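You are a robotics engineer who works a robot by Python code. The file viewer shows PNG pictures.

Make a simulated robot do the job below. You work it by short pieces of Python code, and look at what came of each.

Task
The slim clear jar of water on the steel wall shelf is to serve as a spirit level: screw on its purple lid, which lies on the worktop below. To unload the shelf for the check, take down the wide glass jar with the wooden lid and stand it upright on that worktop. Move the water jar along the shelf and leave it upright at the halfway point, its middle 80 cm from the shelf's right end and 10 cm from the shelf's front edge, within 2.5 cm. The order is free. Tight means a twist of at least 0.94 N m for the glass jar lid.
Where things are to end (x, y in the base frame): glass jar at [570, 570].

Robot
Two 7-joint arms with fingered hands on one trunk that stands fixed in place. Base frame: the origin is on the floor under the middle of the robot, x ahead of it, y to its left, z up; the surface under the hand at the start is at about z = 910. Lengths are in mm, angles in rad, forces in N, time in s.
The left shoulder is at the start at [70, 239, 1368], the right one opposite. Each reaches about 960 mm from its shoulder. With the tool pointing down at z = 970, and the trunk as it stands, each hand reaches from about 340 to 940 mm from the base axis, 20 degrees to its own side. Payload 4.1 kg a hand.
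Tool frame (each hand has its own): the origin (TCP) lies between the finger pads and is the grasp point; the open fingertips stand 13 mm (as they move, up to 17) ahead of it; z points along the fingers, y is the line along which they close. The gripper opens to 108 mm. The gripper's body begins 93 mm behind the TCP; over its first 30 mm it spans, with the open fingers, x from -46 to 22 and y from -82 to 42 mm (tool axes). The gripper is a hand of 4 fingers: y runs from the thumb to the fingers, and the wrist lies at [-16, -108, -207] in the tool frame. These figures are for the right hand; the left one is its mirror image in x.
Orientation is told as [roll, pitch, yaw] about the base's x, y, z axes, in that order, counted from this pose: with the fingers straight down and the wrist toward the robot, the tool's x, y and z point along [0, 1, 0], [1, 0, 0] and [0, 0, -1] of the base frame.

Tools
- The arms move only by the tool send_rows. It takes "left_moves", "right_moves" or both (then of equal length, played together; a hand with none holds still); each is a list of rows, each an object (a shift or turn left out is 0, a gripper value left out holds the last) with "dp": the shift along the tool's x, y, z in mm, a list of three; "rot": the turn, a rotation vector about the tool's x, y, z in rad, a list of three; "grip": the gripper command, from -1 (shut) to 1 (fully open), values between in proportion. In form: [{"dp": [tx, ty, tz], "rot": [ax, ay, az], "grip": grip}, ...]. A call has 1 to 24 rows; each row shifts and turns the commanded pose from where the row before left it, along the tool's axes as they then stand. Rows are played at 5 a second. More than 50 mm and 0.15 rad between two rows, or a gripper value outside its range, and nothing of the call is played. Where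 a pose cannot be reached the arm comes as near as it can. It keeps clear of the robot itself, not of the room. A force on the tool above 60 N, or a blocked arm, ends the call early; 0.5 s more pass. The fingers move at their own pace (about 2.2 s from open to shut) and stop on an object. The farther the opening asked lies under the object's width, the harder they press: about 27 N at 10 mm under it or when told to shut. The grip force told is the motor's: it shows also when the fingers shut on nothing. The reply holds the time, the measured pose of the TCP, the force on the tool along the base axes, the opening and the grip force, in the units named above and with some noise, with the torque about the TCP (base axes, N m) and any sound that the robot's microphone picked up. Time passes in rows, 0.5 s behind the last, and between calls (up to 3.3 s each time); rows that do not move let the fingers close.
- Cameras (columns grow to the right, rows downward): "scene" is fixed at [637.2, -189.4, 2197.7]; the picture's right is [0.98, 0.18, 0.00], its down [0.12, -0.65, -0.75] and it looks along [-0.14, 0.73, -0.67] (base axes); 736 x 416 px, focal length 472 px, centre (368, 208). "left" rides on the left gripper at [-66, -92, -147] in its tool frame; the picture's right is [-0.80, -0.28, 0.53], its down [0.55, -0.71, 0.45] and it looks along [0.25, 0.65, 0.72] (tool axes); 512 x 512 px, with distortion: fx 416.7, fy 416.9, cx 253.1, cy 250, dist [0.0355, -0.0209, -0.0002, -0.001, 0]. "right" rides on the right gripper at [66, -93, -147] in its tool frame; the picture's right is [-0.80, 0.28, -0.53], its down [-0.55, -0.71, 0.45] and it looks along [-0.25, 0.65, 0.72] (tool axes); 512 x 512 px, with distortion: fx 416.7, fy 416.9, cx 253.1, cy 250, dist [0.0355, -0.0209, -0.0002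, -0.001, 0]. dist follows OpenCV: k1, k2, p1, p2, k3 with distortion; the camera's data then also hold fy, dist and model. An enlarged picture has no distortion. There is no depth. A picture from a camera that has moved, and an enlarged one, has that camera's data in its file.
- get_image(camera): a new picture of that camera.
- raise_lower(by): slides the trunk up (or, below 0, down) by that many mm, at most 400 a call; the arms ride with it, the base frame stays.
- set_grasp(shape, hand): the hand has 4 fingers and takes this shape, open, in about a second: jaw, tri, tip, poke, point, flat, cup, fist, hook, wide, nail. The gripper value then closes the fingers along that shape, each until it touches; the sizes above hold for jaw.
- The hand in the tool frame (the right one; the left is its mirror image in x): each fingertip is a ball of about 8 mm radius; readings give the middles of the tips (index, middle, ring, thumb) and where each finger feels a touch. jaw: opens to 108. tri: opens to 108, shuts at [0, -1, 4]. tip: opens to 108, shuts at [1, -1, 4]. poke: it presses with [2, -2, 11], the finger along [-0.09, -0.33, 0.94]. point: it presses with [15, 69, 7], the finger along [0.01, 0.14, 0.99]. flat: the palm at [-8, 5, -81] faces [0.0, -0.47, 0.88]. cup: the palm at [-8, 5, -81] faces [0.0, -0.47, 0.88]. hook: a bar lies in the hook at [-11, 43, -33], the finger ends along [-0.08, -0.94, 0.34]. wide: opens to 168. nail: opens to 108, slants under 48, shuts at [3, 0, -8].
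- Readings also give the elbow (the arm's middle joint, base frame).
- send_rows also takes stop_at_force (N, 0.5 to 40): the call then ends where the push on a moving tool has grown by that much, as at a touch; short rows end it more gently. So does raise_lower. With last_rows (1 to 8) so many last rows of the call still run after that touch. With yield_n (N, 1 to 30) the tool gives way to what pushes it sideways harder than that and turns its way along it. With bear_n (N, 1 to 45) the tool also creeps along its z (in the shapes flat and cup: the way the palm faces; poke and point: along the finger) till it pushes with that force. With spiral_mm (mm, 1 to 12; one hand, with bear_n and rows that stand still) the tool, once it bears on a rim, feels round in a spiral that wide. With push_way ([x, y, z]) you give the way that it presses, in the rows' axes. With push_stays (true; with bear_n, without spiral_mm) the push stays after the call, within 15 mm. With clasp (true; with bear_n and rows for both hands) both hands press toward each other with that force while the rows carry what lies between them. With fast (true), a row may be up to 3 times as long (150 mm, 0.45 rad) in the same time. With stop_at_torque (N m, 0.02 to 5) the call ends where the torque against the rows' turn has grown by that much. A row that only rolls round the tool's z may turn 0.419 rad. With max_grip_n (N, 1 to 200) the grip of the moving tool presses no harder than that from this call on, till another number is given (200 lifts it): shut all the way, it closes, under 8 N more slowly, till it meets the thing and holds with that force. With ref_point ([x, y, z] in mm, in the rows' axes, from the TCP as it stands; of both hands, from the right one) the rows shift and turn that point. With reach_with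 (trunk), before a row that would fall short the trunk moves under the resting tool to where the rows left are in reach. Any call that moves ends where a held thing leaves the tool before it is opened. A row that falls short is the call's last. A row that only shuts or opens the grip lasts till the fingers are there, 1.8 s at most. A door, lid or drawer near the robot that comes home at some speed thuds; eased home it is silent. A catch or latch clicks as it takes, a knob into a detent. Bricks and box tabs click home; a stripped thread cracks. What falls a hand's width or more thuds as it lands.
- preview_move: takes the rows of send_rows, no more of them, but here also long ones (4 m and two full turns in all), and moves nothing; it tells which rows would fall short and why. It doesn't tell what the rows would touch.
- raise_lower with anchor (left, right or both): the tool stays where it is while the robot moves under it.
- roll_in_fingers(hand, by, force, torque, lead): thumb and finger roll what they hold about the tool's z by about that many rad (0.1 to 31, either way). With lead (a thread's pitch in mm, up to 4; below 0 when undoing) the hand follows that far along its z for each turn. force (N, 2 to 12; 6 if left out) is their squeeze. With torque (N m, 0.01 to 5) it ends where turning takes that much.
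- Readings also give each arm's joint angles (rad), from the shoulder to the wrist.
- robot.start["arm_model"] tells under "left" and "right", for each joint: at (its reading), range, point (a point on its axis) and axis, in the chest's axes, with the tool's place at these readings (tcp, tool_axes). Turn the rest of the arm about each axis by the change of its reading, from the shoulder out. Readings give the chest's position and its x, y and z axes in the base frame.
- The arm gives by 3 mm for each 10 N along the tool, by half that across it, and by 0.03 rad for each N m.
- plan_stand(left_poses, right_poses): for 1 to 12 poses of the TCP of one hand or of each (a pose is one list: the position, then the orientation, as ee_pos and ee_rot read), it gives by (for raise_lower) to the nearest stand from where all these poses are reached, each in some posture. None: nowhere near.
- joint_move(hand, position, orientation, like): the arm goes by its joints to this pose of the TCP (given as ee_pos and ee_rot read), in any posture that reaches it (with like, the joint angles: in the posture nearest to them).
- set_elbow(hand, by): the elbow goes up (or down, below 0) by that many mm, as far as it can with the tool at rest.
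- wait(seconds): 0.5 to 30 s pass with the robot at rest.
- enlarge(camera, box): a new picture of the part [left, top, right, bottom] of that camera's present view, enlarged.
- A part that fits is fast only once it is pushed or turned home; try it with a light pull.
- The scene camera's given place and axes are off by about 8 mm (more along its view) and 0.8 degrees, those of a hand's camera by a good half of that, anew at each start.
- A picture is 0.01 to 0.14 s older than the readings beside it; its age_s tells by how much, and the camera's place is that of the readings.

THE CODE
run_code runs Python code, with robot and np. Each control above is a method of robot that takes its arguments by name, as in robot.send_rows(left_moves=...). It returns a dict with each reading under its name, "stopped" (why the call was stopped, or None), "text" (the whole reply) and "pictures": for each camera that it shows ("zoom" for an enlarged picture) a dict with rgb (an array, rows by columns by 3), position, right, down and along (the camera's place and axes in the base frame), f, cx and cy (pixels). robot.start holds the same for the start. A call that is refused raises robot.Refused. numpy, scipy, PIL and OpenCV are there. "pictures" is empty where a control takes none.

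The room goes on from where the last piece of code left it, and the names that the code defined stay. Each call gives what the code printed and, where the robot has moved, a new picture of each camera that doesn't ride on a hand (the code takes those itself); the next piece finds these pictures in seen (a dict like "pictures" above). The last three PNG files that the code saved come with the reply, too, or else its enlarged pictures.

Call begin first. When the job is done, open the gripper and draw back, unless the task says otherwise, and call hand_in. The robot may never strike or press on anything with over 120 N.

Request:
begin()

```text
The code runs in /workdir/runs/start0.
time: 0.0
left_ee_pos: [388.2, 408.0, 1775.2]
left_ee_rot: [-0.002, 0.0, 0.001]
left_wrist_force: [-1.3, 0.0, 0.7]
left_ft_torque: [-0.03, -0.01, -0.01]
left_gripper_width: 107.5
left_grip_force: 0.0
left_shape: jaw
left_fingertips: [[-9.3, 60.6, 4.1], [9.8, 60.6, 3.7], [27.4, 62.2, -0.1], [6.4, -61.8, 2.0]]
left_joint angles: [-0.005, 2.531, 0.927, 1.091, 2.222, -1.878, 0.337]
left_elbow: [85.5, 435.9, 1696.5]
right_ee_pos: [537.7, 51.2, 1776.7]
right_ee_rot: [0.0, 0.001, -0.002]
right_wrist_force: [-0.5, 0.0, 0.1]
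right_ft_torque: [0.01, 0.01, -0.02]
right_gripper_width: 107.7
right_grip_force: 0.0
right_shape: jaw
right_fingertips: [[9.3, 60.7, 4.4], [-9.8, 62.1, 4.5], [-28.1, 61.9, 0.3], [-7.1, -61.9, 2.0]]
right_joint angles: [2.601, 0.405, -1.306, 0.646, 1.765, -1.897, 0.852]
right_elbow: [270.1, -137.6, 1728.8]
trunk travel left (down, up): [-875.0, 65.0]
chest position: [3.5, 2.0, 1368.0]
chest axes: [[1.0, -0.0002, -0.0025], [0.0002, 1.0, -0.0019], [0.0025, 0.0019, 1.0]]
at 0 s; pictures: scene
```

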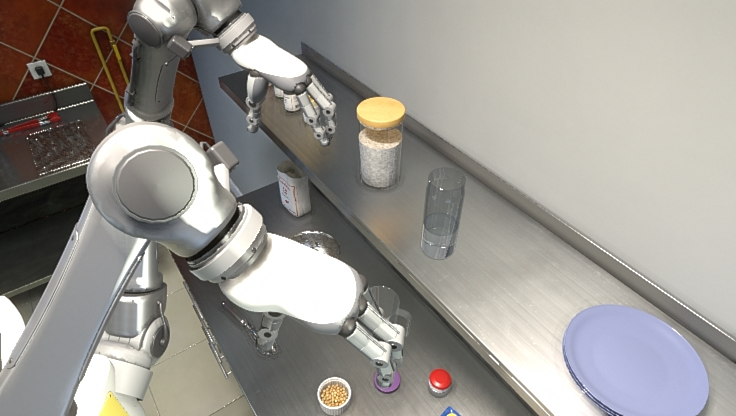

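```python
import numpy as np, cv2
from PIL import Image
print(robot.start.keys())
print(robot.start['arm_model'])
for k,v in robot.start['pictures']['scene'].items():
    if k!='rgb': print(k,v)
def save(p,name,scale=1):
    im=Image.fromarray(p['rgb'])
    if scale!=1: im=im.resize((int(im.width*scale),int(im.height*scale)),Image.LANCZOS)
    im.save(name)
L0=robot.get_image(camera='left')['pictures']['left']
R0=robot.get_image(camera='right')['pictures']['right']
S0=robot.get_image(camera='scene')['pictures']['scene']
save(L0,'l.png',1.5);save(R0,'r.png',1.5);save(S0,'s.png',2)
for k,v in L0.items():
    if k!='rgb': print(k,v)
```

```text
dict_keys(['stopped', 'text', 'time', 'left_ee_pos', 'left_ee_rot', 'left_wrist_force', 'left_ft_torque', 'left_gripper_width', 'left_grip_force', 'left_shape', 'left_fingertips', 'left_joint angles', 'left_elbow', 'right_ee_pos', 'right_ee_rot', 'right_wrist_force', 'right_ft_torque', 'right_gripper_width', 'right_grip_force', 'right_shape', 'right_fingertips', 'right_joint angles', 'right_elbow', 'trunk travel left (down, up)', 'chest position', 'chest axes', 'pictures', 'arm_model'])
{'left': {'at': [-0.00454, 2.53073, 0.92729, 1.08996, 2.22111, -1.87728, 0.3365], 'range': [[-1.15192, 2.96706], [-0.40143, 2.56563], [-2.56563, 2.56563], [0.03491, 2.51327], [-2.86234, 2.86234], [-2.00713, 2.00713], [-3.00197, 3.00197]], 'point': [[66.5, 163.1, 0.8], [66.4, 236.7, 0.9], [66.5, 302.4, 95.1], [85.7, 435.1, 329.3], [133.3, 427.2, 428.5], [270.3, 417.7, 617.6], [303.6, 417.8, 573.9]], 'axis': [[0.0008, -0.9548, -0.2973], [1.0, 0.0014, -0.0018], [-0.0007, -0.5721, -0.8202], [0.7987, 0.4932, -0.3447], [-0.5338, 0.3164, -0.7842], [-0.2625, -0.9435, -0.202], [-0.6053, -0.002, 0.796]], 'slides': [False, False, False, False, False, False, False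], 'tcp': [379.4, 402.0, 411.1], 'tool_axes': [[-0.0003, 1.0, 0.0022], [1.0, 0.0003, 0.0044], [0.0044, 0.0022, -1.0]]}, 'right': {'at': [2.60106, 0.40544, -1.30516, 0.64525, 1.76505, -1.89717, 0.85242], 'range': [[-1.15192, 2.96706], [-0.40143, 2.56563], [-2.56563, 2.56563], [0.03491, 2.51327], [-2.86234, 2.86234], [-2.00713, 2.00713], [-3.00197, 3.00197]], 'point': [[66.5, -168.2, 0.2], [77.6, -229.9, 38.7], [136.1, -212.7, 136.0], [267.3, -141.5, 360.9], [313.3, -88.4, 445.8], [420.4, 28.1, 617.8], [453.7, 28.2, 574.0]], 'axis': [[-0.0007, -0.9559, 0.2938], [0.8587, -0.1512, -0.4897], [0.5096, 0.1499, 0.8473], [-0.8429, -0.1107, 0.5265], [0.3033, 0.7106, 0.6349], [0.5987, -0.6605, 0.4531], [0.6049, 0.0021, -0.7963]], 'slides': [False, False, False, False, False, False, False], 'tcp': [529.5, 44.9, 411.4], 'tool_axes': [[0.0012, 1.0, 0.0035], [1.0, -0.0012, 0.0039], [0.0039, 0.0035, -1.0]]}}
position [ 637.2 -189.4 2197.7]
right [0.9831 0.1829 0.    ]
down [ 0.1217 -0.6541 -0.7466]
along [-0.1366  0.734  -0.6653]
f 472.3
cx 368.0
cy 208.0
age_s 0.032
position [ 296.3  342.9 1921.2]
right [-0.2814 -0.7998 -0.5303]
down [-0.7061  0.5468 -0.45  ]
along [ 0.6499  0.2478 -0.7185]
f 416.7
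cx 253.1
cy 250.0
fy 416.9
dist [ 0.0355 -0.0209 -0.0002 -0.001   0.    ]
model radial
age_s 0.024
at 0 s; pictures: l.png, r.png, s.png
```

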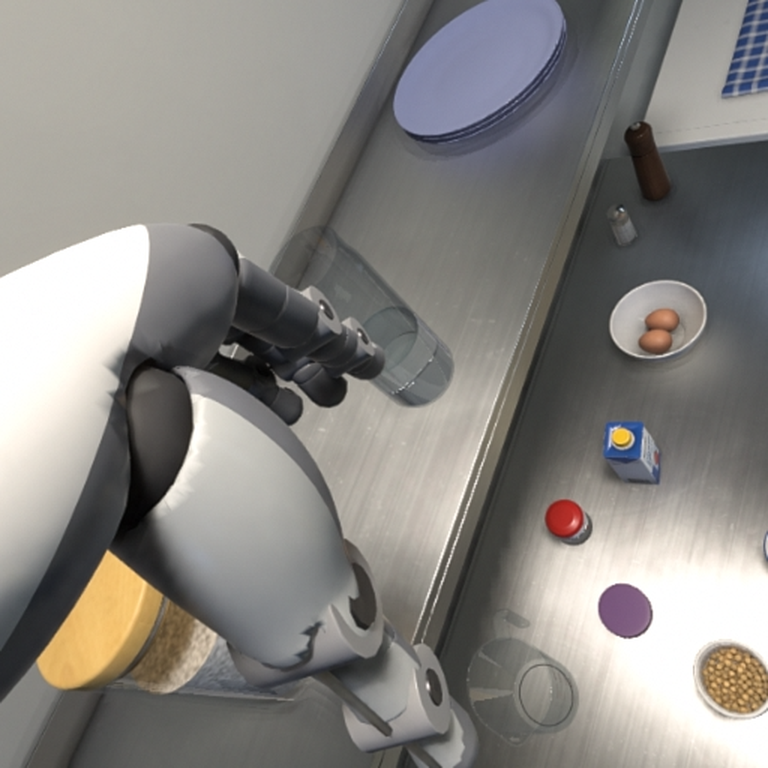

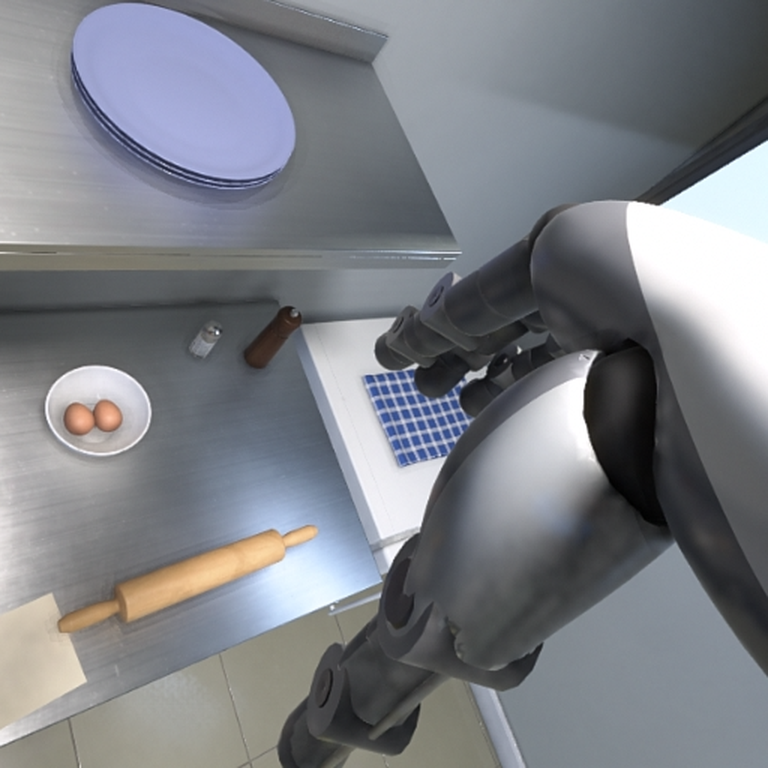

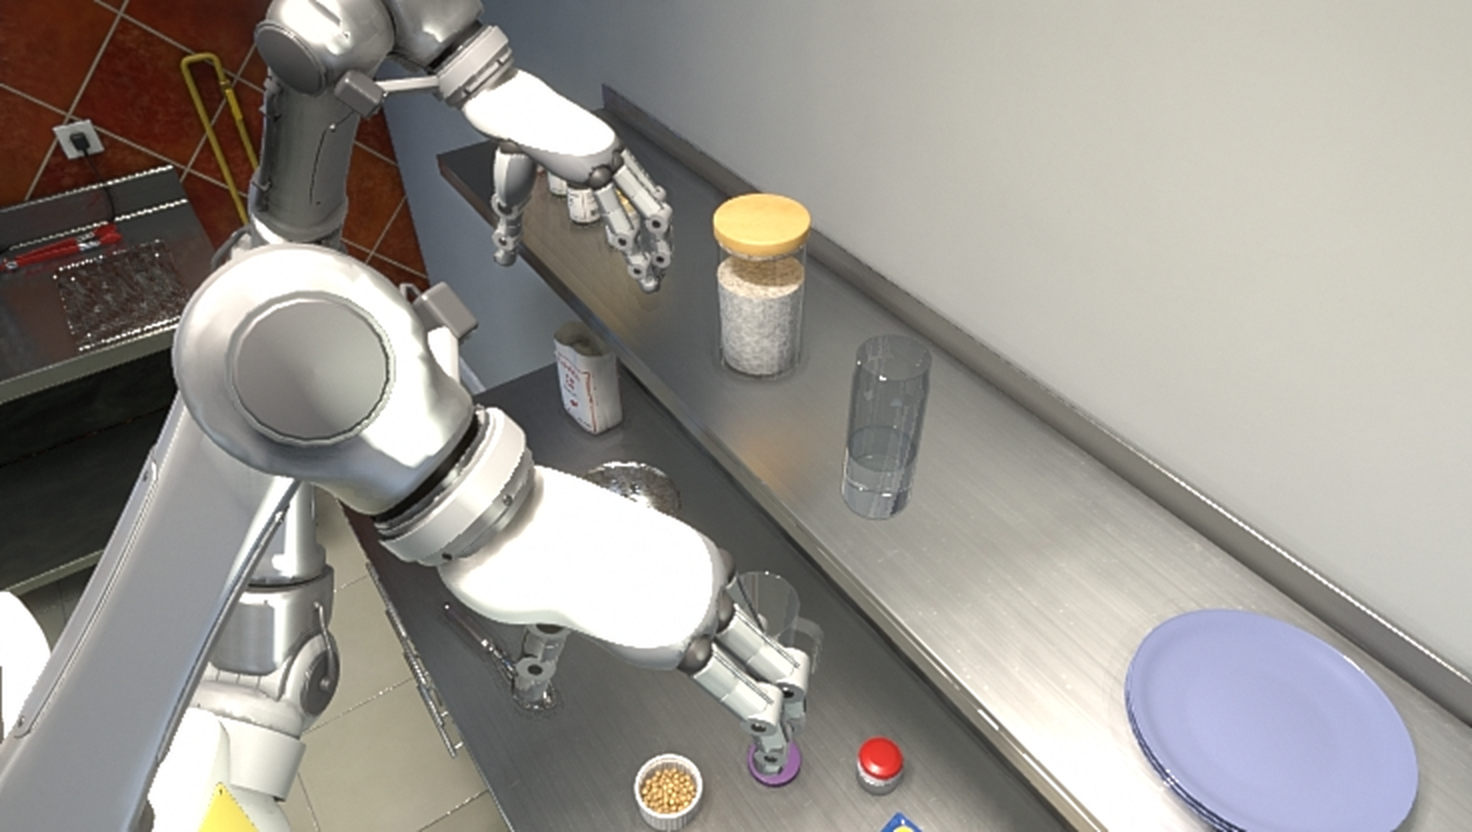

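```python
from scipy.spatial.transform import Rotation as Rot
np.set_printoptions(precision=3,suppress=True,linewidth=160)
def Kd(p):
    K=np.array([[p['f'],0,p['cx']],[0,p.get('fy',p['f']),p['cy']],[0,0,1.]])
    d=np.array(p.get('dist',np.zeros(5)),float)
    return K,d
def Rc(p):
    M=np.array([p['right'],p['down'],p['along']],float).T
    u,s,vt=np.linalg.svd(M);return u@vt
def ray(p,u,v,s=1):
    K,d=Kd(p)
    if s!=1: u=(u+0.5)/s-0.5; v=(v+0.5)/s-0.5
    x=cv2.undistortPoints(np.array([[[u,v]]],float),K,d)[0,0]
    r=Rc(p)@np.array([x[0],x[1],1.]);return np.array(p['position'],float),r/np.linalg.norm(r)
def proj(p,X,s=1):
    K,d=Kd(p);X=np.atleast_2d(np.array(X,float))
    Y=(X-np.array(p['position']))@Rc(p)
    o=cv2.projectPoints(Y,np.zeros(3),np.zeros(3),K,d)[0][:,0]
    return (o+0.5)*s-0.5
def tri(*rays):
    A=np.zeros((3,3));b=np.zeros(3)
    for o,r in rays:
        M=np.eye(3)-np.outer(r,r);A+=M;b+=M@o
    X=np.linalg.solve(A,b)
    return X,[round(float(np.linalg.norm(np.cross(X-o,r))),1) for o,r in rays]
def onz(p,u,v,z,s=1):
    o,r=ray(p,u,v,s);return o+r*(z-o[2])/r[2]
print('lid',tri(ray(L0,625,610,1.5),ray(S0,775,761,2)))
print('red',tri(ray(L0,564,517,1.5),ray(S0,880,757,2)))
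print('ramekin',tri(ray(L0,733,680,1.5),ray(S0,669,790,2)))
print('waterbot',tri(ray(L0,417,372,1.5),ray(S0,876,490,2)))
print('watertop',tri(ray(L0,305,265,1.5),ray(S0,893,357,2)))
print('woodlid',tri(ray(L0,88,620,1.5),ray(S0,762,215,2)))
print('pepper top',tri(ray(L0,637,126,1.5),ray(R0,296,312,1.5)))
print('egg',tri(ray(L0,661,320,1.5),ray(R0,108,415,1.5)))
print('plate',tri(ray(L0,480,65,1.5),ray(R0,185,92,1.5),ray(S0,1272,722,2)))
```

```text
lid (array([557.11 , 477.258, 936.839]), [13.3, 13.3])
red (array([700.658, 483.293, 982.564]), [14.0, 14.0])
ramekin (array([424.22 , 399.052, 961.207]), [10.8, 10.8])
waterbot (array([ 647.414,  457.207, 1523.988]), [12.3, 12.3])
watertop (array([ 647.267,  456.726, 1685.104]), [14.1, 14.1])
woodlid (array([ 498.305,  675.92 , 1680.873]), [16.3, 16.3])
pepper top (array([1218.219,   13.388, 1071.495]), [6.3, 6.3])
egg (array([929.517, 174.548, 936.745]), [3.5, 3.5])
plate (array([ 958.957,  253.429, 1530.399]), [17.4, 5.4, 18.8])
at 0 s; pictures: none, as the robot has not moved
```

```python
for z in (1500,1520):
    print(z)
    print('scene front', onz(S0,440,157,z,2), onz(S0,800,525,z,2), onz(S0,1110,828,z,2))
    print('scene back', onz(S0,605,108,z,2), onz(S0,1470,735,z,2))
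    print('right', onz(R0,461,252,z,1.5), onz(R0,0,245,z,1.5), onz(R0,373,63,z,1.5))
    print('left', onz(L0,640,0,z,1.5), onz(L0,415,640,z,1.5))
print('counter', onz(R0,383,583,910,1.5),onz(R0,0,745,910,1.5),onz(R0,278,303,910,1.5), onz(S0,365,560,910,2),onz(S0,515,830,910,2))
print(proj(S0,[570,570,910],2), proj(L0,[570,570,910],1.5))
z=robot.enlarge(camera='scene',box=[330,80,490,270])['pictures']['zoom'];save(z,'z1.png')
z=robot.enlarge(camera='left',box=[160,130,340,310])['pictures']['zoom'];save(z,'z2.png')
z=robot.enlarge(camera='left',box=[300,320,492,512])['pictures']['zoom'];save(z,'z3.png')
print({k:v for k,v in z.items() if k!='rgb'},z['rgb'].shape)
```

```text
1500
scene front [ -88.409 1108.771 1500.   ] [ 584.707  434.076 1500.   ] [ 852.152  177.84  1500.   ]
scene back [ 118.754 1337.114 1500.   ] [1145.332  309.309 1500.   ]
right [1067.201  -68.882 1500.   ] [ 725.694  268.93  1500.   ] [1283.846  141.407 1500.   ]
left [ 895.047   88.019 1500.   ] [ 447.567  537.498 1500.   ]
1520
scene front [ -67.609 1071.558 1520.   ] [ 586.211  416.204 1520.   ] [ 845.991  167.313 1520.   ]
scene back [ 133.615 1293.356 1520.   ] [1130.767  295.013 1520.   ]
right [1037.874  -60.123 1520.   ] [ 712.503  261.728 1520.   ] [1244.283  140.231 1520.   ]
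left [ 866.617  100.122 1520.   ] [ 440.384  528.257 1520.   ]
counter [ 934.053 -395.071  910.   ] [499.519  43.831 910.   ] [1365.648   39.123  910.   ] [-197.457  741.063  910.   ] [229.855 335.966 910.   ]
[[784.857 719.468]] [[561.566 628.147]]
{'position': array([ 296.3,  342.9, 1921.2]), 'right': array([-0.281, -0.8  , -0.53 ]), 'down': array([-0.706,  0.547, -0.45 ]), 'along': array([ 0.65 ,  0.248, -0.719]), 'f': 1120.6, 'cx': -125.4, 'cy': -185.9, 'age_s': 0.024} (512, 512, 3)
at 0 s; pictures: z1.png, z2.png, z3.png
```

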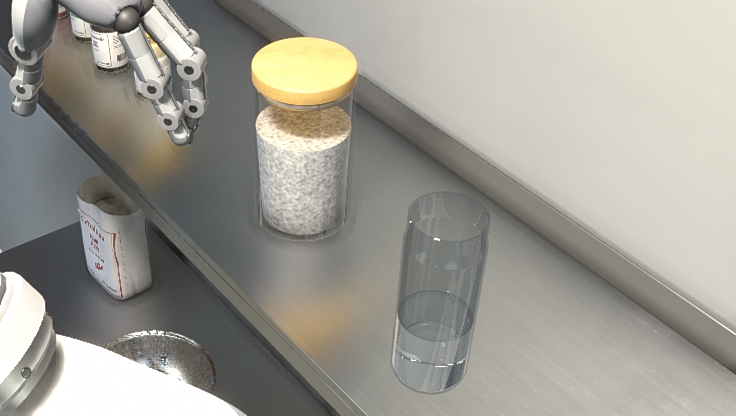

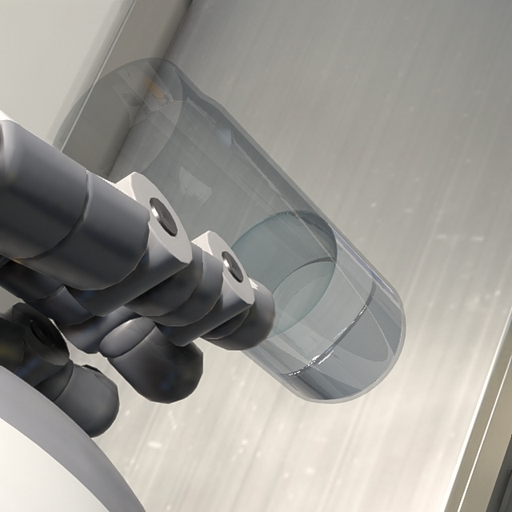

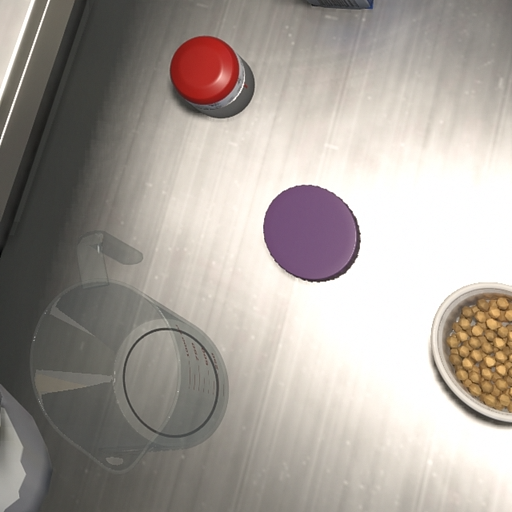

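```python
RB=np.array([[0,1,0],[1,0,0],[0,0,-1.]]).T
def e2R(e): return Rot.from_euler('xyz',e).as_matrix()@RB
def R2e(R): return Rot.from_matrix(R@RB.T).as_euler('xyz')
st=dict(robot.start)
def upd(r):
    global st
    st={**st,**{k:v for k,v in r.items() if k!='pictures'}}
    return r
def pose(h): return np.array(st[h+'_ee_pos'],float), e2R(st[h+'_ee_rot'])
def show(h=None):
    for a in ([h] if h else ['left','right']):
        print(a,'pos',np.array(st[a+'_ee_pos']),'rot',np.array(st[a+'_ee_rot']),'F',np.array(st[a+'_wrist_force']),'T',np.array(st[a+'_ft_torque']),'w',st[a+'_gripper_width'],'gf',st[a+'_grip_force'],'\n   q',np.array(st[a+'_joint angles']),'elb',np.array(st[a+'_elbow']))
    print('t',st['time'],'chest',st['chest position'],'stopped',st['stopped'])
def mkrows(p0,R0,p1,R1,step=30,astep=0.1,n=None,ease=False):
    p1=np.array(p1,float);rv=Rot.from_matrix(R0.T@R1).as_rotvec()
    if n is None: n=max(1,int(np.ceil(max(np.linalg.norm(p1-p0)/step,np.linalg.norm(rv)/astep))))
    if ease and n>=3:
        w=np.ones(n+2);w[0]=w[-1]=0.33;w[1]=w[-2]=0.67
    else: w=np.ones(n)
    w=w/w.sum();rows=[];R=R0.copy()
    for a in w:
        rows.append({'dp':[float(x) for x in R.T@(p1-p0)*a],'rot':[float(x) for x in rv*a]})
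        R=R@Rot.from_rotvec(rv*a).as_matrix()
    return rows
def send(h,rows,**kw):
    r=None
    for i in range(0,len(rows),24):
        r=upd(robot.send_rows(**{h+'_moves':rows[i:i+24]},**kw))
        if r['stopped']: print('STOPPED:',r['stopped']);break
    return r
def go(h,p,R=None,step=30,astep=0.1,ease=True,**kw):
    p0,R0=pose(h)
    if R is None:R=R0
    r=send(h,mkrows(p0,R0,p,R,step,astep,ease=ease),**kw)
    p2,R2=pose(h)
    e=np.linalg.norm(p2-p);ea=np.linalg.norm(Rot.from_matrix(R2.T@R).as_rotvec())
    if e>3 or ea>0.02: print('off by',(p2-p),round(ea,3))
    return r
def prev(h,wps,start=None):
    p0,R0=start or pose(h);rows=[]
    for p,R in wps:
        rows+=mkrows(p0,R0,p,R,n=1);p0,R0=np.array(p,float),R
    return robot.preview_move(**{h+'_moves':rows})['text']
def Rz(a): return Rot.from_rotvec([0,0,a]).as_matrix()
def Rside(h,az,down=0):
    # fingers (tool z) horizontal at azimuth az, index finger on top; down: nose-down tilt
    z=np.array([np.cos(az)*np.cos(down),np.sin(az)*np.cos(down),-np.sin(down)])
    y=np.array([-np.sin(az),np.cos(az),0])*(1 if h=='left' else -1)
    return np.array([np.cross(y,z),y,z]).T
NV=np.array([1,1,0])/2**.5;TV=np.array([-1,1,0])/2**.5
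def nt(p): p=np.array(p,float);return np.array([p@NV,p@TV,p[2]])
def W(n,t,z): return NV*n+TV*t+np.array([0,0,z])
AM=robot.start['arm_model']
def fk(h,q,chest=None,pts=False):
    m=AM[h];R=np.eye(3);t=np.zeros(3);P=[]
    for i in range(7):
        a=np.array(m['axis'][i],float);a/=np.linalg.norm(a);c=np.array(m['point'][i],float)
        P.append(R@c+t)
        Ri=Rot.from_rotvec(a*(q[i]-m['at'][i])).as_matrix()
        t=R@(c-Ri@c)+t;R=R@Ri
    C=np.array(st['chest axes'],float).T;c0=np.array(st['chest position'] if chest is None else chest,float)
    p=C@(R@np.array(m['tcp'])+t)+c0;RR=C@R@np.array(m['tool_axes'],float).T
    if pts: return p,RR,np.array([C@x+c0 for x in P])
    return p,RR
for h in('left','right'):
    print(fk(h,st[h+'_joint angles'],pts=True))
print(Rside('left',0),R2e(Rside('left',0.5)),Rside('right',0))
```

```text
(array([ 384.059,  404.394, 1776.936]), array([[ 0.   ,  1.   , -0.   ],
       [ 1.   , -0.   ,  0.001],
       [ 0.001, -0.   , -1.   ]]), array([[  70.035,  165.088, 1368.324],
       [  69.94 ,  238.688, 1368.284],
       [  70.321,  304.542, 1462.377],
       [  90.225,  437.627, 1696.301],
       [ 138.182,  429.798, 1795.335],
       [ 275.911,  420.417, 1983.912],
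       [ 309.01 ,  420.445, 1940.06 ]]))
(array([ 534.122,   47.784, 1777.688]), array([[ 0.001,  1.   ,  0.002],
       [ 1.   , -0.001, -0.   ],
       [-0.   ,  0.002, -1.   ]]), array([[  69.967, -166.213, 1368.353],
       [  81.152, -227.842, 1406.942],
       [ 139.907, -210.421, 1504.049],
       [ 271.72 , -138.706, 1728.429],
       [ 317.942,  -85.337, 1813.04 ],
       [ 425.491,   31.701, 1984.394],
       [ 458.692,   31.65 , 1940.518]]))
[[-0. -0.  1.]
 [ 0.  1.  0.]
 [-1.  0. -0.]] [-1.571  0.     2.071] [[ 0.  0.  1.]
 [ 0. -1.  0.]
 [ 1. -0. -0.]]
at 0 s; pictures: none, as the robot has not moved
```

```python
OBS={'left':[],'right':[]}
def snap(h,name=None,s=1.5):
    r=robot.get_image(camera=h);upd(r)
    p=dict(r['pictures'][h])
    if h!='scene':
        p['tcp'],p['R']=pose(h);OBS[h].append(p)
    if name: save(p,name,s)
    return p
for h,p in(('left',L0),('right',R0)):
    p=dict(p);p['tcp'],p['R']=pose(h);OBS[h].append(p)
wps=[([640,-150,1720],e2R([0,0,0.0])),([600,-300,1600],e2R([0,-0.3,0.3])),([480,-150,1400],e2R([0,0,0.9]))]
print(prev('right',wps))
```

```text
every row is in reach
right fingertips at the last pose, as now bent (base frame): [[510.0, -98.0, 1396.0], [525.0, -109.0, 1396.0], [540.0, -120.0, 1400.0], [447.0, -204.0, 1397.0]]
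at 0 s; pictures: scene
```

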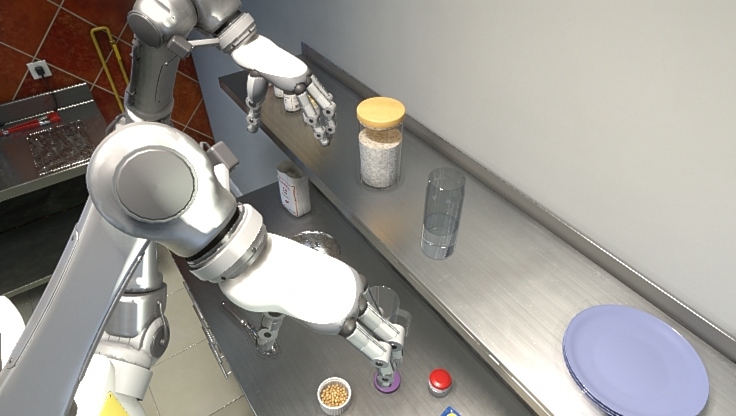

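```python
for i,(p,R) in enumerate(wps):
    go('right',p,R);show('right');snap('right',f'r{i}.png')
```

```text
right pos [ 641.6 -150.4 1718.9] rot [0.    0.003 0.   ] F [ 0.6 -0.1 -0.4] T [-0.01  0.04  0.  ] w 107.7 gf 0.0 
   q [ 2.354  0.831 -1.332  1.031  1.716 -1.758  0.74 ] elb [ 325.1 -315.4 1692.1]
t 2.5 chest [4.2, 1.8, 1368.3] stopped None
right pos [ 597.7 -300.2 1601.5] rot [ 0.002 -0.3    0.299] F [0.3 0.5 0. ] T [-0.01 -0.03  0.01] w 107.7 gf 0.0 
   q [ 2.044  1.546 -1.223  1.89   1.716 -1.234  0.63 ] elb [ 218.9 -548.7 1574.4]
t 5.5 chest [3.7, -0.7, 1368.5] stopped None
right pos [ 479.7 -152.4 1399.1] rot [-0.002 -0.001  0.898] F [-0.5  0.2 -0.1] T [0.   0.02 0.  ] w 107.7 gf 0.1 
   q [ 1.892  1.489 -1.25   2.365  1.915 -1.021  0.482] elb [ 250.  -541.8 1559.2]
t 8.4 chest [4.0, 0.5, 1367.9] stopped None
at 8 s; pictures: scene, r0.png, r1.png, r2.png
```

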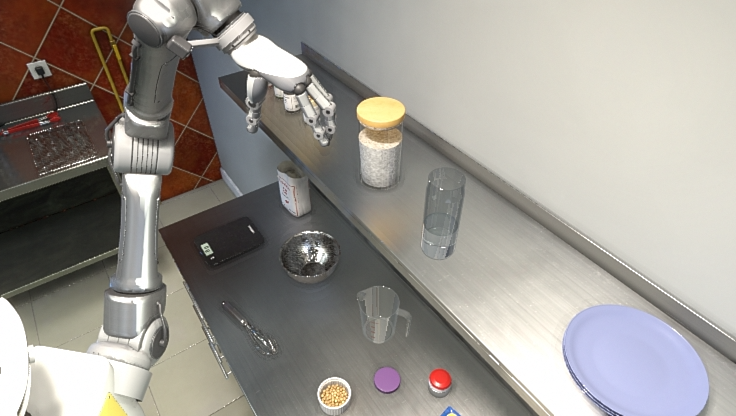

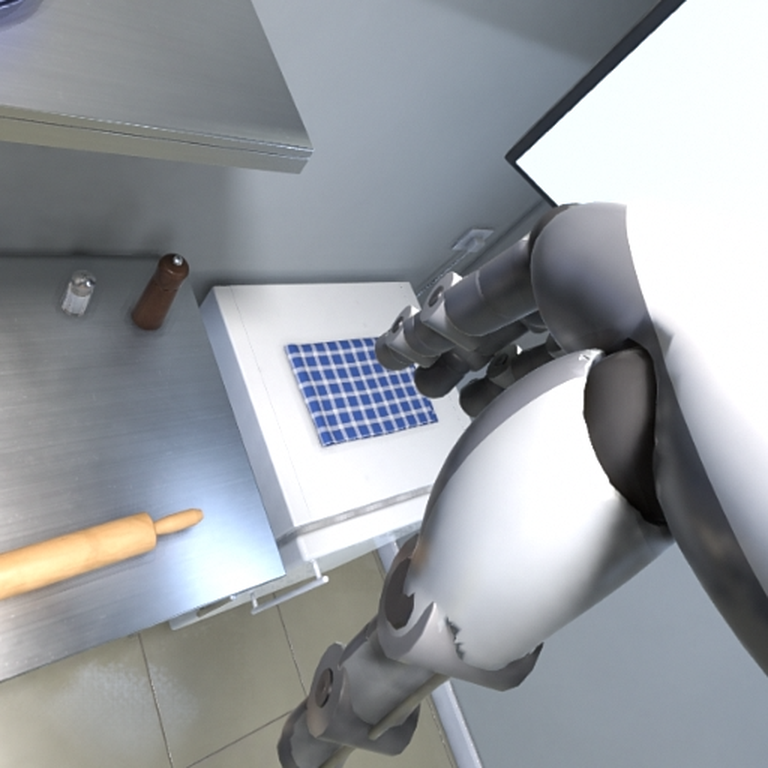

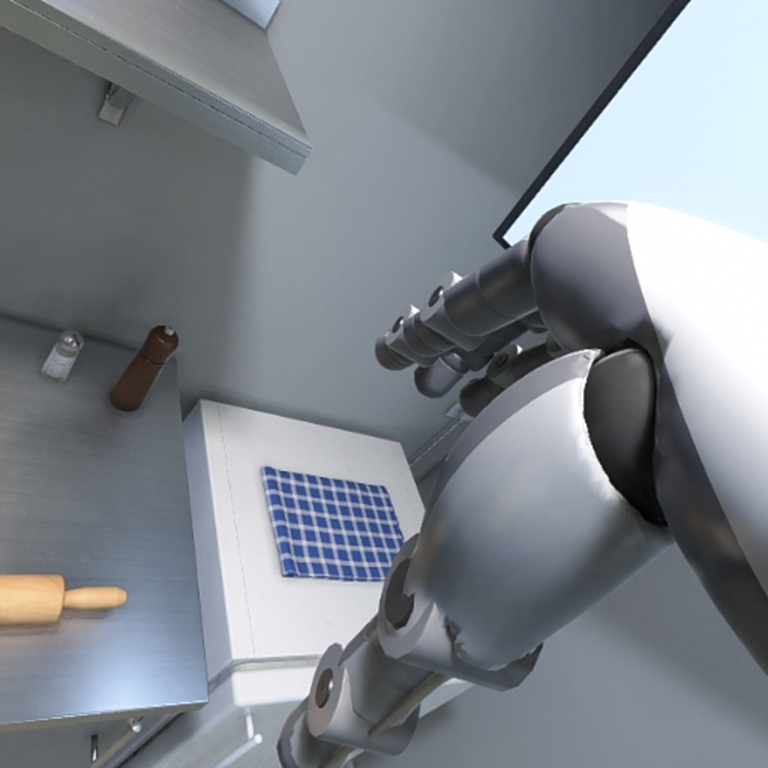

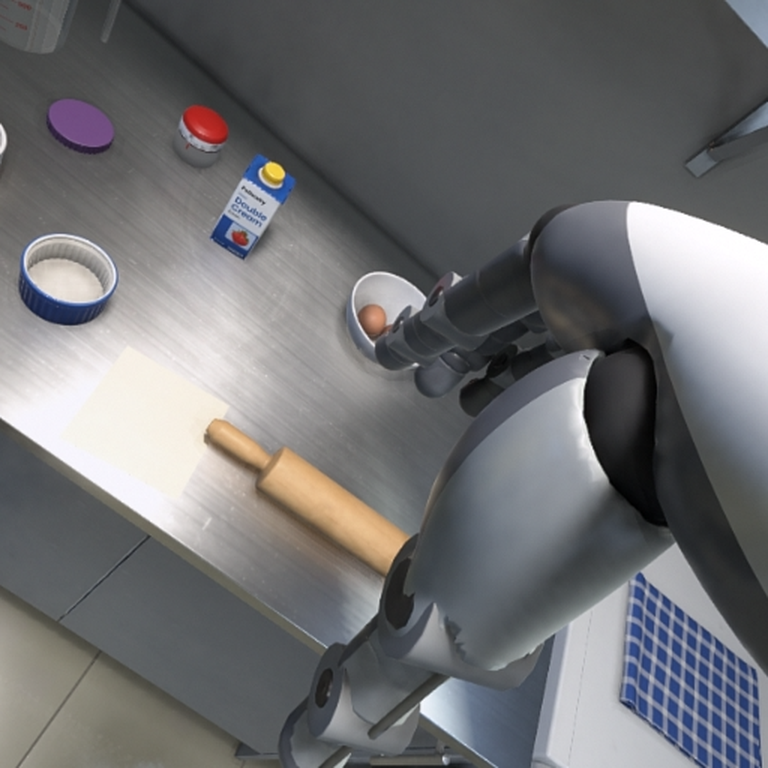

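```python
r0,r1,r2,r3=OBS['right']
X,e=tri(ray(r0,461,252,1.5),ray(r1,313,149,1.5),ray(r2,311,147,1.5));print('corner',X,nt(X),e)
X,e=tri(ray(r1,300,173,1.5),ray(r2,296,174,1.5));print('corner low',X,nt(X),e)
X,e=tri(ray(r0,383,583,1.5),ray(r1,285,574,1.5),ray(r2,208,702,1.5));print('counter corner',X,nt(X),e)
X,e=tri(ray(r0,296,312,1.5),ray(r1,177,260,1.5),ray(r2,168,331,1.5));print('pepper',X,nt(X),e)
X,e=tri(ray(r3,81,122,1.5),ray(L0,625,610,1.5));print('lid',X,nt(X),e)
X,e=tri(ray(r3,273,173,1.5),ray(L0,623,437,1.5));print('cream cap',X,nt(X),e)
S1=snap('scene')
for nm,uv,z in[('lid',(387,379),925),('jug base',(379,330),910),('red',(440,378),970),('chick',(334,393),955),('bowl',(310,254),980),('whisk head',(268,347),925),('whisk end',(224,304),920),('scale',(230,240),925),('flour',(298,210),910),('corner',(160,230),910)]:
    X=onz(S1,*uv,z);print(nm,X,nt(X))
for nm,uv,z in[('lid',(81,122),925),('blue ram',(68,265),960),('paper',(145,420),910),('pin end',(210,430),940),('cream',(232,250),910),('red',(204,124),970),('edge',(0,420),910),('edge',(320,650),910)]:
    X=onz(r3,*uv,z,1.5);print(nm,X,nt(X))
save(S1,'s.png',2)
```

```text
corner [1056.288  -65.779 1508.85 ] [ 700.396 -793.422 1508.85 ] [1.2, 0.9, 1.9]
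corner low [1058.686  -67.571 1476.746] [ 700.824 -796.383 1476.746] [1.2, 1.2]
counter corner [ 939.772 -397.974  901.155] [ 383.109 -945.93   901.155] [2.1, 3.3, 1.8]
pepper [1214.101   18.512 1082.275] [ 871.589 -845.409 1082.275] [2.2, 2.7, 1.4]
lid [546.771 469.971 929.884] [718.945 -54.306 929.884] [1.0, 1.0]
cream cap [ 723.399  335.486 1043.009] [ 748.745 -274.296 1043.009] [0.4, 0.4]
lid [565.15  496.913 925.   ] [750.992 -48.251 925.   ]
jug base [513.788 664.855 910.   ] [833.427 106.821 910.   ]
red [712.253 502.568 970.   ] [ 859.008 -148.27   970.   ]
chick [430.005 413.46  955.   ] [596.419 -11.699 955.   ]
bowl [232.205 879.485 980.   ] [786.083 457.696 980.   ]
whisk head [192.958 533.592 925.   ] [513.748 240.864 925.   ]
whisk end [ -6.444 663.291 920.   ] [464.46  473.574 920.   ]
scale [-101.641  941.686  925.   ] [594.001 737.744 925.   ]
flour [  94.403 1166.97   910.   ] [891.926 758.42  910.   ]
corner [-399.989  956.465  910.   ] [393.488 959.157 910.   ]
lid [547.152 474.925 925.   ] [722.717 -51.072 925.   ]
blue ram [503.714 233.837 960.   ] [ 521.527 -190.832  960.   ]
paper [571.202  78.256 910.   ] [ 459.236 -348.565  910.   ]
pin end [627.01   50.472 940.   ] [ 479.052 -407.673  940.   ]
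cream [718.097 317.665 910.   ] [ 732.394 -283.148  910.   ]
red [687.907 472.305 970.   ] [ 820.394 -152.453  970.   ]
edge [440.58   85.937 910.   ] [ 372.304 -250.77   910.   ]
edge [ 713.028 -191.966  910.   ] [ 368.446 -639.927  910.   ]
at 8 s; pictures: s.png
```

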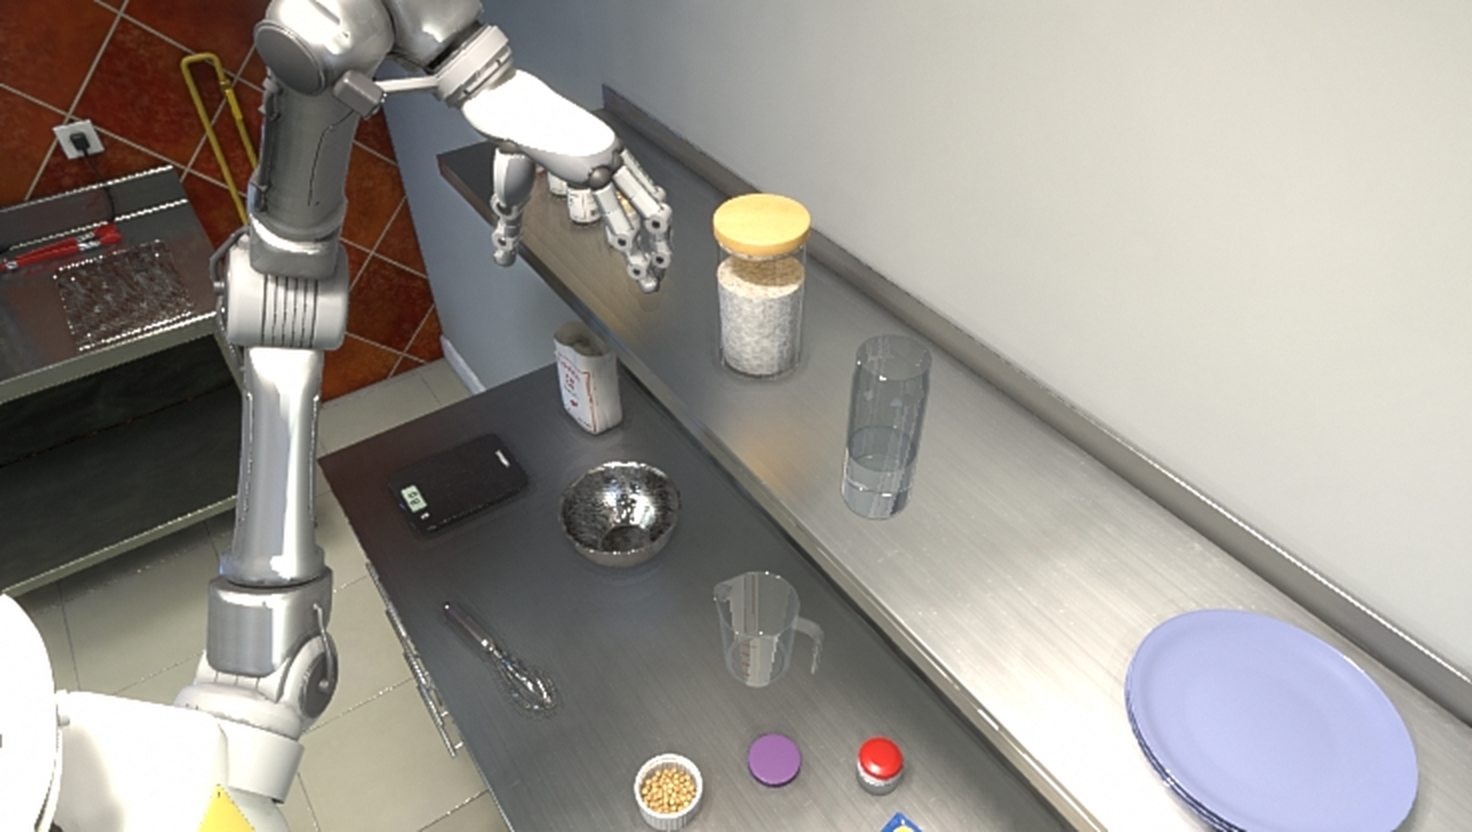

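```python
wps=[(W(520,80,1760),e2R([0,0,0.9])),(W(520,120,1700),Rside('left',0.35,0.6)),(W(540,60,1620),Rside('left',0.1,0.0))]
print(prev('left',wps))
for p,R in wps: print(p,R2e(R))
```

```text
left hand would fall short: row 1, 2, 3 (row 1: joint 2, 6 at its end (1 is at the shoulder); short by 16.0 mm and 0.192 rad; another posture of the arm reaches the last pose; with reach_with the robot looks for a place from which the rows are in reach)
left fingertips at the last pose, as now bent (base frame): [[336.0, 485.0, 1630.0], [336.0, 485.0, 1611.0], [332.0, 486.0, 1593.0], [346.0, 364.0, 1614.0]]
[ 311.127  424.264 1760.   ] [0.  0.  0.9]
[ 282.843  452.548 1700.   ] [-0.971  0.     1.921]
[ 339.411  424.264 1620.   ] [-1.571  0.     1.671]
at 8 s; pictures: scene
```

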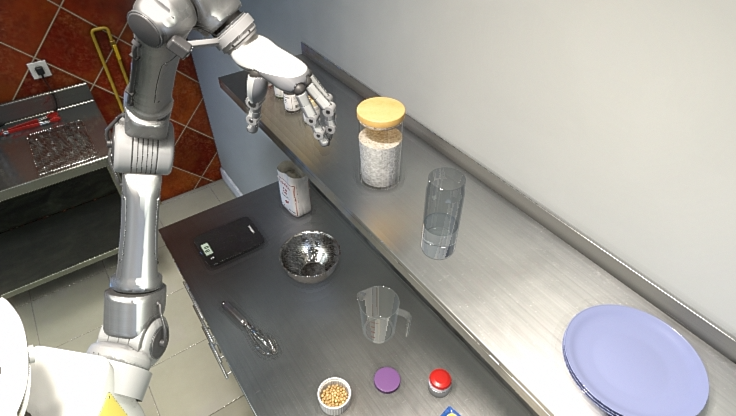

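```python
from scipy.optimize import least_squares
def _rod(a,th):
    K=np.array([[0,-a[2],a[1]],[a[2],0,-a[0]],[-a[1],a[0],0]]);return np.eye(3)+np.sin(th)*K+(1-np.cos(th))*K@K
_AX={h:np.array(AM[h]['axis'])/np.linalg.norm(AM[h]['axis'],axis=1)[:,None] for h in AM}
_PT={h:np.array(AM[h]['point'],float) for h in AM}
LIM=np.array(AM['left']['range'])
def fkj(h,q,cz):
    R=np.eye(3);t=np.zeros(3);P=[];A=[]
    for i in range(7):
        a=_AX[h][i];c=_PT[h][i];P.append(R@c+t);A.append(R@a)
        Ri=_rod(a,q[i]-AM[h]['at'][i]);t=R@(c-Ri@c)+t;R=R@Ri
    c0=np.array([6,2,cz]);p=R@np.array(AM[h]['tcp'])+t+c0;P=np.array(P)+c0;A=np.array(A)
    J=np.vstack([np.cross(A,p-P).T,A.T])
    return p,R@np.array(AM[h]['tool_axes']).T,P,J
def ik(h,p,R,q0,cz,it=80,center=0.0):
    q=np.array(q0,float);mid=LIM.mean(1);rg=(LIM[:,1]-LIM[:,0])/2
    for k in range(it):
        pp,RR,P,J=fkj(h,q,cz)
        e=np.r_[(p-pp)/300,Rot.from_matrix(R@RR.T).as_rotvec()];J=J.copy();J[:3]/=300
        Ji=J.T@np.linalg.inv(J@J.T+1e-3*np.eye(6));dq=Ji@e
        if center and k<it-15: dq+=(np.eye(7)-np.linalg.pinv(J)@J)@(-center*((q-mid)/rg)**5)
        elif np.linalg.norm(e)<1e-3:break
        dq*=min(1,0.3/max(1e-9,abs(dq).max()));q=np.clip(q+dq,LIM[:,0],LIM[:,1])
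    pp,RR,P,J=fkj(h,q,cz)
    return q,np.linalg.norm(p-pp)+300*np.linalg.norm(Rot.from_matrix(R@RR.T).as_rotvec()),P
def marg(q): return np.minimum(q-LIM[:,0],LIM[:,1]-q).min()
rng=np.random.default_rng(0)
def sols(h,p,R,cz,N=25,pr=True):
    out=[]
    for i in range(N):
        q,e,P=ik(h,np.array(p,float),R,rng.uniform(LIM[:,0],LIM[:,1]),cz,it=100,center=0.5)
        if e<2 and all(np.linalg.norm(q-o[0])>0.6 for o in out): out.append((q,P))
    out.sort(key=lambda o:-marg(o[0]))
    if pr:
        for q,P in out[:5]: print('  ',q.round(2),'m',round(marg(q),2),'elbow nt',nt(P[3]).round(),'xyz',P[3].round())
    return out
for az in (0.0,0.35):
  for nm,p in(('wide grasp',W(810,125,1610)),('retract',W(600,200,1630)),('place',W(640,220,1010))):
    print(az,nm);sols('left',p,Rside('left',az,0.15),1368,N=12)
print('lid');sols('left',[547,470,922],e2R([0,0,0.4]),1250,N=12)
print('top');sols('left',[640,445,1700],e2R([0,0,0.4]),1430,N=12)
print('rhold');sols('right',[640,445,1580],Rside('right',1.3),1430,N=12);
```

```text
0.0 wide grasp
   [-0.32  1.55  1.23  1.79 -2.25  1.28 -1.12] m 0.62 elbow nt [ 472.  406. 1395.] xyz [  47.  621. 1395.]
   [ 0.17  1.38  0.74  2.09  0.62 -1.51  2.16] m 0.42 elbow nt [ 526.  347. 1325.] xyz [ 127.  617. 1325.]
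   [2.47 0.45 1.95 2.16 2.46 1.11 2.55] m 0.36 elbow nt [ 389.  -72. 1706.] xyz [ 326.  225. 1706.]
   [ 2.08  2.27 -1.68  2.16  0.7  -1.06  2.59] m 0.29 elbow nt [ 412.  430. 1449.] xyz [ -13.  596. 1449.]
   [ 1.55  0.54  1.35  2.1   2.78  1.79 -2.84] m 0.08 elbow nt [ 570.  -79. 1424.] xyz [ 459.  347. 1424.]
0.0 retract
   [ 2.57  0.44  1.17  2.18 -1.27 -1.59 -0.28] m 0.33 elbow nt [ 343.  -47. 1740.] xyz [ 275.  210. 1740.]
   [-0.55  1.42  1.96  2.12 -1.96  1.75 -1.18] m 0.26 elbow nt [ 416.  450. 1368.] xyz [ -24.  612. 1368.]
   [-0.49  1.39  1.75  2.49  1.13 -1.79  2.32] m 0.02 elbow nt [ 424.  444. 1353.] xyz [ -14.  614. 1353.]
0.0 place
   [-0.61  0.    0.56  2.09  0.3  -0.16  1.52] m 0.4 elbow nt [  79.  261. 1038.] xyz [-129.  240. 1038.]
   [-0.81  0.37  0.46  1.83 -2.   -0.19 -2.09] m 0.34 elbow nt [ 116.  396. 1116.] xyz [-198.  361. 1116.]
   [-0.56  1.5  -0.7   2.19  2.2   1.5   0.76] m 0.32 elbow nt [ 432.  437. 1334.] xyz [  -3.  615. 1334.]
   [-0.51 -0.11  0.75  2.18  0.77 -0.36  1.  ] m 0.3 elbow nt [  84.  213. 1020.] xyz [ -91.  210. 1020.]
   [2.71 2.29 2.23 2.07 2.16 1.53 0.85] m 0.26 elbow nt [ 442.  408. 1346.] xyz [  24.  601. 1346.]
0.35 wide grasp
   [ 1.86  0.25  1.24  1.93 -0.92 -1.14  0.51] m 0.58 elbow nt [ 469. -180. 1512.] xyz [ 458.  204. 1512.]
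   [ 0.93  2.25 -0.53  1.9  -2.24  1.28 -0.42] m 0.31 elbow nt [ 393.  388. 1578.] xyz [   3.  552. 1578.]
   [ 1.38  0.45  1.13  2.19  2.6   1.57 -2.53] m 0.26 elbow nt [ 562.  -94. 1355.] xyz [ 464.  331. 1355.]
   [2.33 0.23 1.95 2.19 2.68 0.75 2.71] m 0.18 elbow nt [ 371. -156. 1651.] xyz [ 373.  152. 1651.]
   [ 1.94  2.12 -1.6   2.21  0.54 -1.51  2.85] m 0.15 elbow nt [ 448.  399. 1488.] xyz [  35.  599. 1488.]
0.35 retract
   [ 2.31  0.26  1.05  2.3  -1.23 -1.39 -0.02] m 0.21 elbow nt [ 368. -142. 1666.] xyz [ 361.  160. 1666.]
   [ 1.78  2.49 -0.72  2.29 -1.97  1.67 -0.75] m 0.07 elbow nt [ 306.  466. 1471.] xyz [-113.  545. 1471.]
0.35 place
   [-0.79  0.58  0.19  2.27  2.3   1.01 -0.07] m 0.25 elbow nt [ 172.  430. 1142.] xyz [-182.  426. 1142.]
   [ 0.67 -0.29  2.3   1.94 -1.93  1.02  2.89] m 0.11 elbow nt [ 290. -100. 1056.] xyz [ 276.  134. 1056.]
   [-0.31 -0.32  0.78  2.07 -0.39 -0.21  1.87] m 0.08 elbow nt [  88.  104. 1008.] xyz [ -11.  136. 1008.]
   [ 0.65 -0.34  2.07  2.3   0.88 -1.    0.2 ] m 0.07 elbow nt [ 277. -106. 1058.] xyz [ 271.  121. 1058.]
lid
   [ 0.85  1.59 -1.17  1.9  -2.25  0.88 -1.87] m 0.62 elbow nt [ 566.  287. 1289.] xyz [ 197.  604. 1289.]
   [ 0.18  1.33 -0.53  2.14  0.56 -1.19  1.31] m 0.37 elbow nt [ 528.  327. 1154.] xyz [ 142.  604. 1154.]
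   [ 1.37 -0.21  2.1   2.15  2.68  1.37  1.66] m 0.19 elbow nt [ 377. -232. 1139.] xyz [ 431.  102. 1139.]
top
   [ 2.24  0.33  1.55  0.81 -1.61 -1.65 -0.35] m 0.35 elbow nt [ 415. -134. 1705.] xyz [ 388.  199. 1705.]
   [ 2.24  1.3  -1.53  1.27  1.59 -1.68  0.77] m 0.32 elbow nt [ 529.  146. 1694.] xyz [ 271.  478. 1694.]
   [ 2.27  1.26 -1.6   0.81 -1.56  1.66 -2.8 ] m 0.21 elbow nt [ 524.  133. 1703.] xyz [ 277.  464. 1703.]
rhold
   [ 2.26  0.03 -1.96  1.17  0.33 -0.68 -2.37] m 0.43 elbow nt [ 237. -293. 1638.] xyz [ 374.  -40. 1638.]
   [ 2.3   0.   -1.66  0.96 -2.49  0.64  0.22] m 0.37 elbow nt [ 235. -270. 1648.] xyz [ 357.  -24. 1648.]
   [ 1.53 -0.32 -0.7   1.04 -0.17 -0.87  2.59] m 0.08 elbow nt [ 278. -279. 1390.] xyz [ 394.   -1. 1390.]
at 8 s; pictures: none, as the robot has not moved
```

```python
def follow(h,q,wps,start,pr=True,center=0.15):
    p0,R0,c0=start;q=np.array(q,float);log=[]
    for p,R,cz in wps:
        p=np.array(p,float);rv=Rot.from_matrix(R0.T@R).as_rotvec()
        n=max(2,int(max(np.linalg.norm(p-p0)/30,np.linalg.norm(rv)/0.1,abs(cz-c0)/30)));mm=9;me=0
        for a in np.linspace(0,1,n+1)[1:]:
            q,e,P=ik(h,p0+(p-p0)*a,R0@Rot.from_rotvec(rv*a).as_matrix(),q,c0+(cz-c0)*a,it=22,center=center)
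            mm=min(mm,marg(q));me=max(me,e)
        if pr: print('  ',nt(p).round(),q.round(2),'minmarg %.2f err %.0f'%(mm,me),'elb',nt(P[3]).round(),'wr',nt(P[5]).round())
        p0,R0,c0=p,R,cz;log.append((mm,me))
    return q,log
def jpath(h,q0,q1,cz):
    for a in np.linspace(0,1,9):
        p,R,P,J=fkj(h,np.array(q0)*(1-a)+np.array(q1)*a,cz);print('   tcp',nt(p).round(),'wr',nt(P[5]).round(),'elb',nt(P[3]).round())
for q0 in([0.17,1.38,0.74,2.09,0.62,-1.51,2.16],[-0.32,1.55,1.23,1.79,-2.25,1.28,-1.12]):
  for az in (0.1,0.35):
    Rg=Rside('left',az,0.25);pg=W(810,125,1605)
    q,e,P=ik('left',pg,Rg,q0,1300,center=0.5);print(az,q.round(2),e)
    follow('left',q,[(pg,Rg,1300),(W(690,220,1630),Rg,1300),(W(580,380,1630),Rside('left',0.6,0.25),1300),(W(580,380,1250),Rside('left',0.6,0.25),1350),(W(650,230,1100),Rside('left',0.2,0.25),1400),(W(650,230,1005),Rside('left',0.2,0.25),1400)],(pg,Rg,1300))
```

```text
0.1 [ 0.08  1.68  0.75  1.94  0.78 -1.56  2.27] 2.7591593021412738e-05
   [ 810.  125. 1605.] [ 0.08  1.69  0.75  1.94  0.78 -1.56  2.27] minmarg 0.45 err 0 elb [ 507.  364. 1369.] wr [ 583.  171. 1640.]
   [ 690.  220. 1630.] [-0.09  1.61  1.33  2.1   0.93 -1.89  2.07] minmarg 0.12 err 0 elb [ 489.  388. 1346.] wr [ 463.  266. 1665.]
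   [ 580.  380. 1630.] [-1.11  1.39  2.24  2.22  0.89 -2.01  2.21] minmarg 0.00 err 17 elb [ 347.  481. 1368.] wr [ 359.  311. 1665.]
   [ 580.  380. 1250.] [-0.13  0.13  1.37  2.51  0.17 -1.42  1.51] minmarg 0.00 err 169 elb [244. 204. 977.] wr [ 394.  343. 1248.]
   [ 650.  230. 1100.] [-0.44 -0.11  0.7   2.29  0.   -0.55  1.62] minmarg 0.00 err 128 elb [ 100.  194. 1042.] wr [ 420.  253. 1135.]
   [ 650.  230. 1005.] [-0.43 -0.17  0.69  2.02 -0.04 -0.26  1.61] minmarg 0.23 err 0 elb [  91.  175. 1042.] wr [ 420.  253. 1040.]
0.35 [ 0.28  1.79  0.43  1.96  0.67 -1.74  2.48] 2.9072893137583717e-06
   [ 810.  125. 1605.] [ 0.28  1.79  0.43  1.96  0.67 -1.74  2.48] minmarg 0.27 err 0 elb [ 508.  351. 1405.] wr [ 579.  113. 1640.]
   [ 690.  220. 1630.] [-0.04  1.68  1.16  2.14  0.74 -2.01  2.21] minmarg 0.00 err 19 elb [ 494.  378. 1370.] wr [ 459.  208. 1665.]
   [ 580.  380. 1630.] [-1.11  1.39  2.25  2.22  0.9  -2.01  2.21] minmarg 0.00 err 36 elb [ 347.  481. 1368.] wr [ 359.  311. 1665.]
   [ 580.  380. 1250.] [-0.13  0.13  1.37  2.51  0.17 -1.42  1.51] minmarg 0.00 err 169 elb [244. 204. 977.] wr [ 394.  343. 1248.]
   [ 650.  230. 1100.] [-0.44 -0.11  0.7   2.29  0.   -0.55  1.62] minmarg 0.00 err 128 elb [ 100.  194. 1042.] wr [ 420.  253. 1135.]
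   [ 650.  230. 1005.] [-0.43 -0.17  0.69  2.02 -0.04 -0.26  1.61] minmarg 0.23 err 0 elb [  91.  175. 1042.] wr [ 420.  253. 1040.]
0.1 [-0.22  1.76  1.2   1.62 -2.24  1.47 -1.17] 1.2331192379339095e-09
   [ 810.  125. 1605.] [-0.22  1.76  1.2   1.62 -2.24  1.47 -1.17] minmarg 0.54 err 0 elb [ 484.  378. 1399.] wr [ 583.  171. 1641.]
   [ 690.  220. 1630.] [-0.3   1.64  1.7   1.76 -2.2   1.81 -1.41] minmarg 0.19 err 0 elb [ 468.  404. 1363.] wr [ 463.  266. 1666.]
   [ 580.  380. 1630.] [-1.12  1.43  2.51  1.91 -2.32  2.01 -1.34] minmarg 0.00 err 16 elb [ 349.  478. 1377.] wr [ 359.  311. 1666.]
   [ 580.  380. 1250.] [-0.47  0.19  1.65  2.51 -2.53  1.25 -1.56] minmarg 0.00 err 26 elb [ 151.  312. 1024.] wr [ 361.  317. 1284.]
   [ 650.  230. 1100.] [-0.42 -0.11  1.09  2.14 -2.35  0.54 -2.18] minmarg 0.00 err 0 elb [ 104.  201. 1043.] wr [ 420.  253. 1136.]
   [ 650.  230. 1005.] [-0.55 -0.03  0.8   1.86 -2.24  0.14 -2.25] minmarg 0.30 err 0 elb [  87.  249. 1062.] wr [ 420.  253. 1041.]
0.35 [-0.1   1.86  1.    1.67 -2.4   1.66 -0.96] 5.172414140534503e-07
   [ 810.  125. 1605.] [-0.1   1.86  1.    1.67 -2.4   1.66 -0.96] minmarg 0.35 err 0 elb [ 486.  360. 1436.] wr [ 579.  113. 1641.]
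   [ 690.  220. 1630.] [-0.25  1.71  1.6   1.86 -2.42  1.98 -1.27] minmarg 0.03 err 0 elb [ 475.  392. 1387.] wr [ 459.  208. 1666.]
   [ 580.  380. 1630.] [-1.12  1.42  2.52  1.91 -2.32  2.01 -1.34] minmarg 0.00 err 29 elb [ 348.  479. 1377.] wr [ 359.  311. 1666.]
   [ 580.  380. 1250.] [-0.47  0.19  1.65  2.51 -2.53  1.25 -1.56] minmarg 0.00 err 26 elb [ 151.  312. 1024.] wr [ 361.  317. 1284.]
   [ 650.  230. 1100.] [-0.42 -0.11  1.09  2.14 -2.35  0.54 -2.18] minmarg 0.00 err 0 elb [ 104.  201. 1043.] wr [ 420.  253. 1136.]
   [ 650.  230. 1005.] [-0.55 -0.03  0.8   1.86 -2.24  0.14 -2.25] minmarg 0.30 err 0 elb [  87.  249. 1062.] wr [ 420.  253. 1041.]
at 8 s; pictures: none, as the robot has not moved
```

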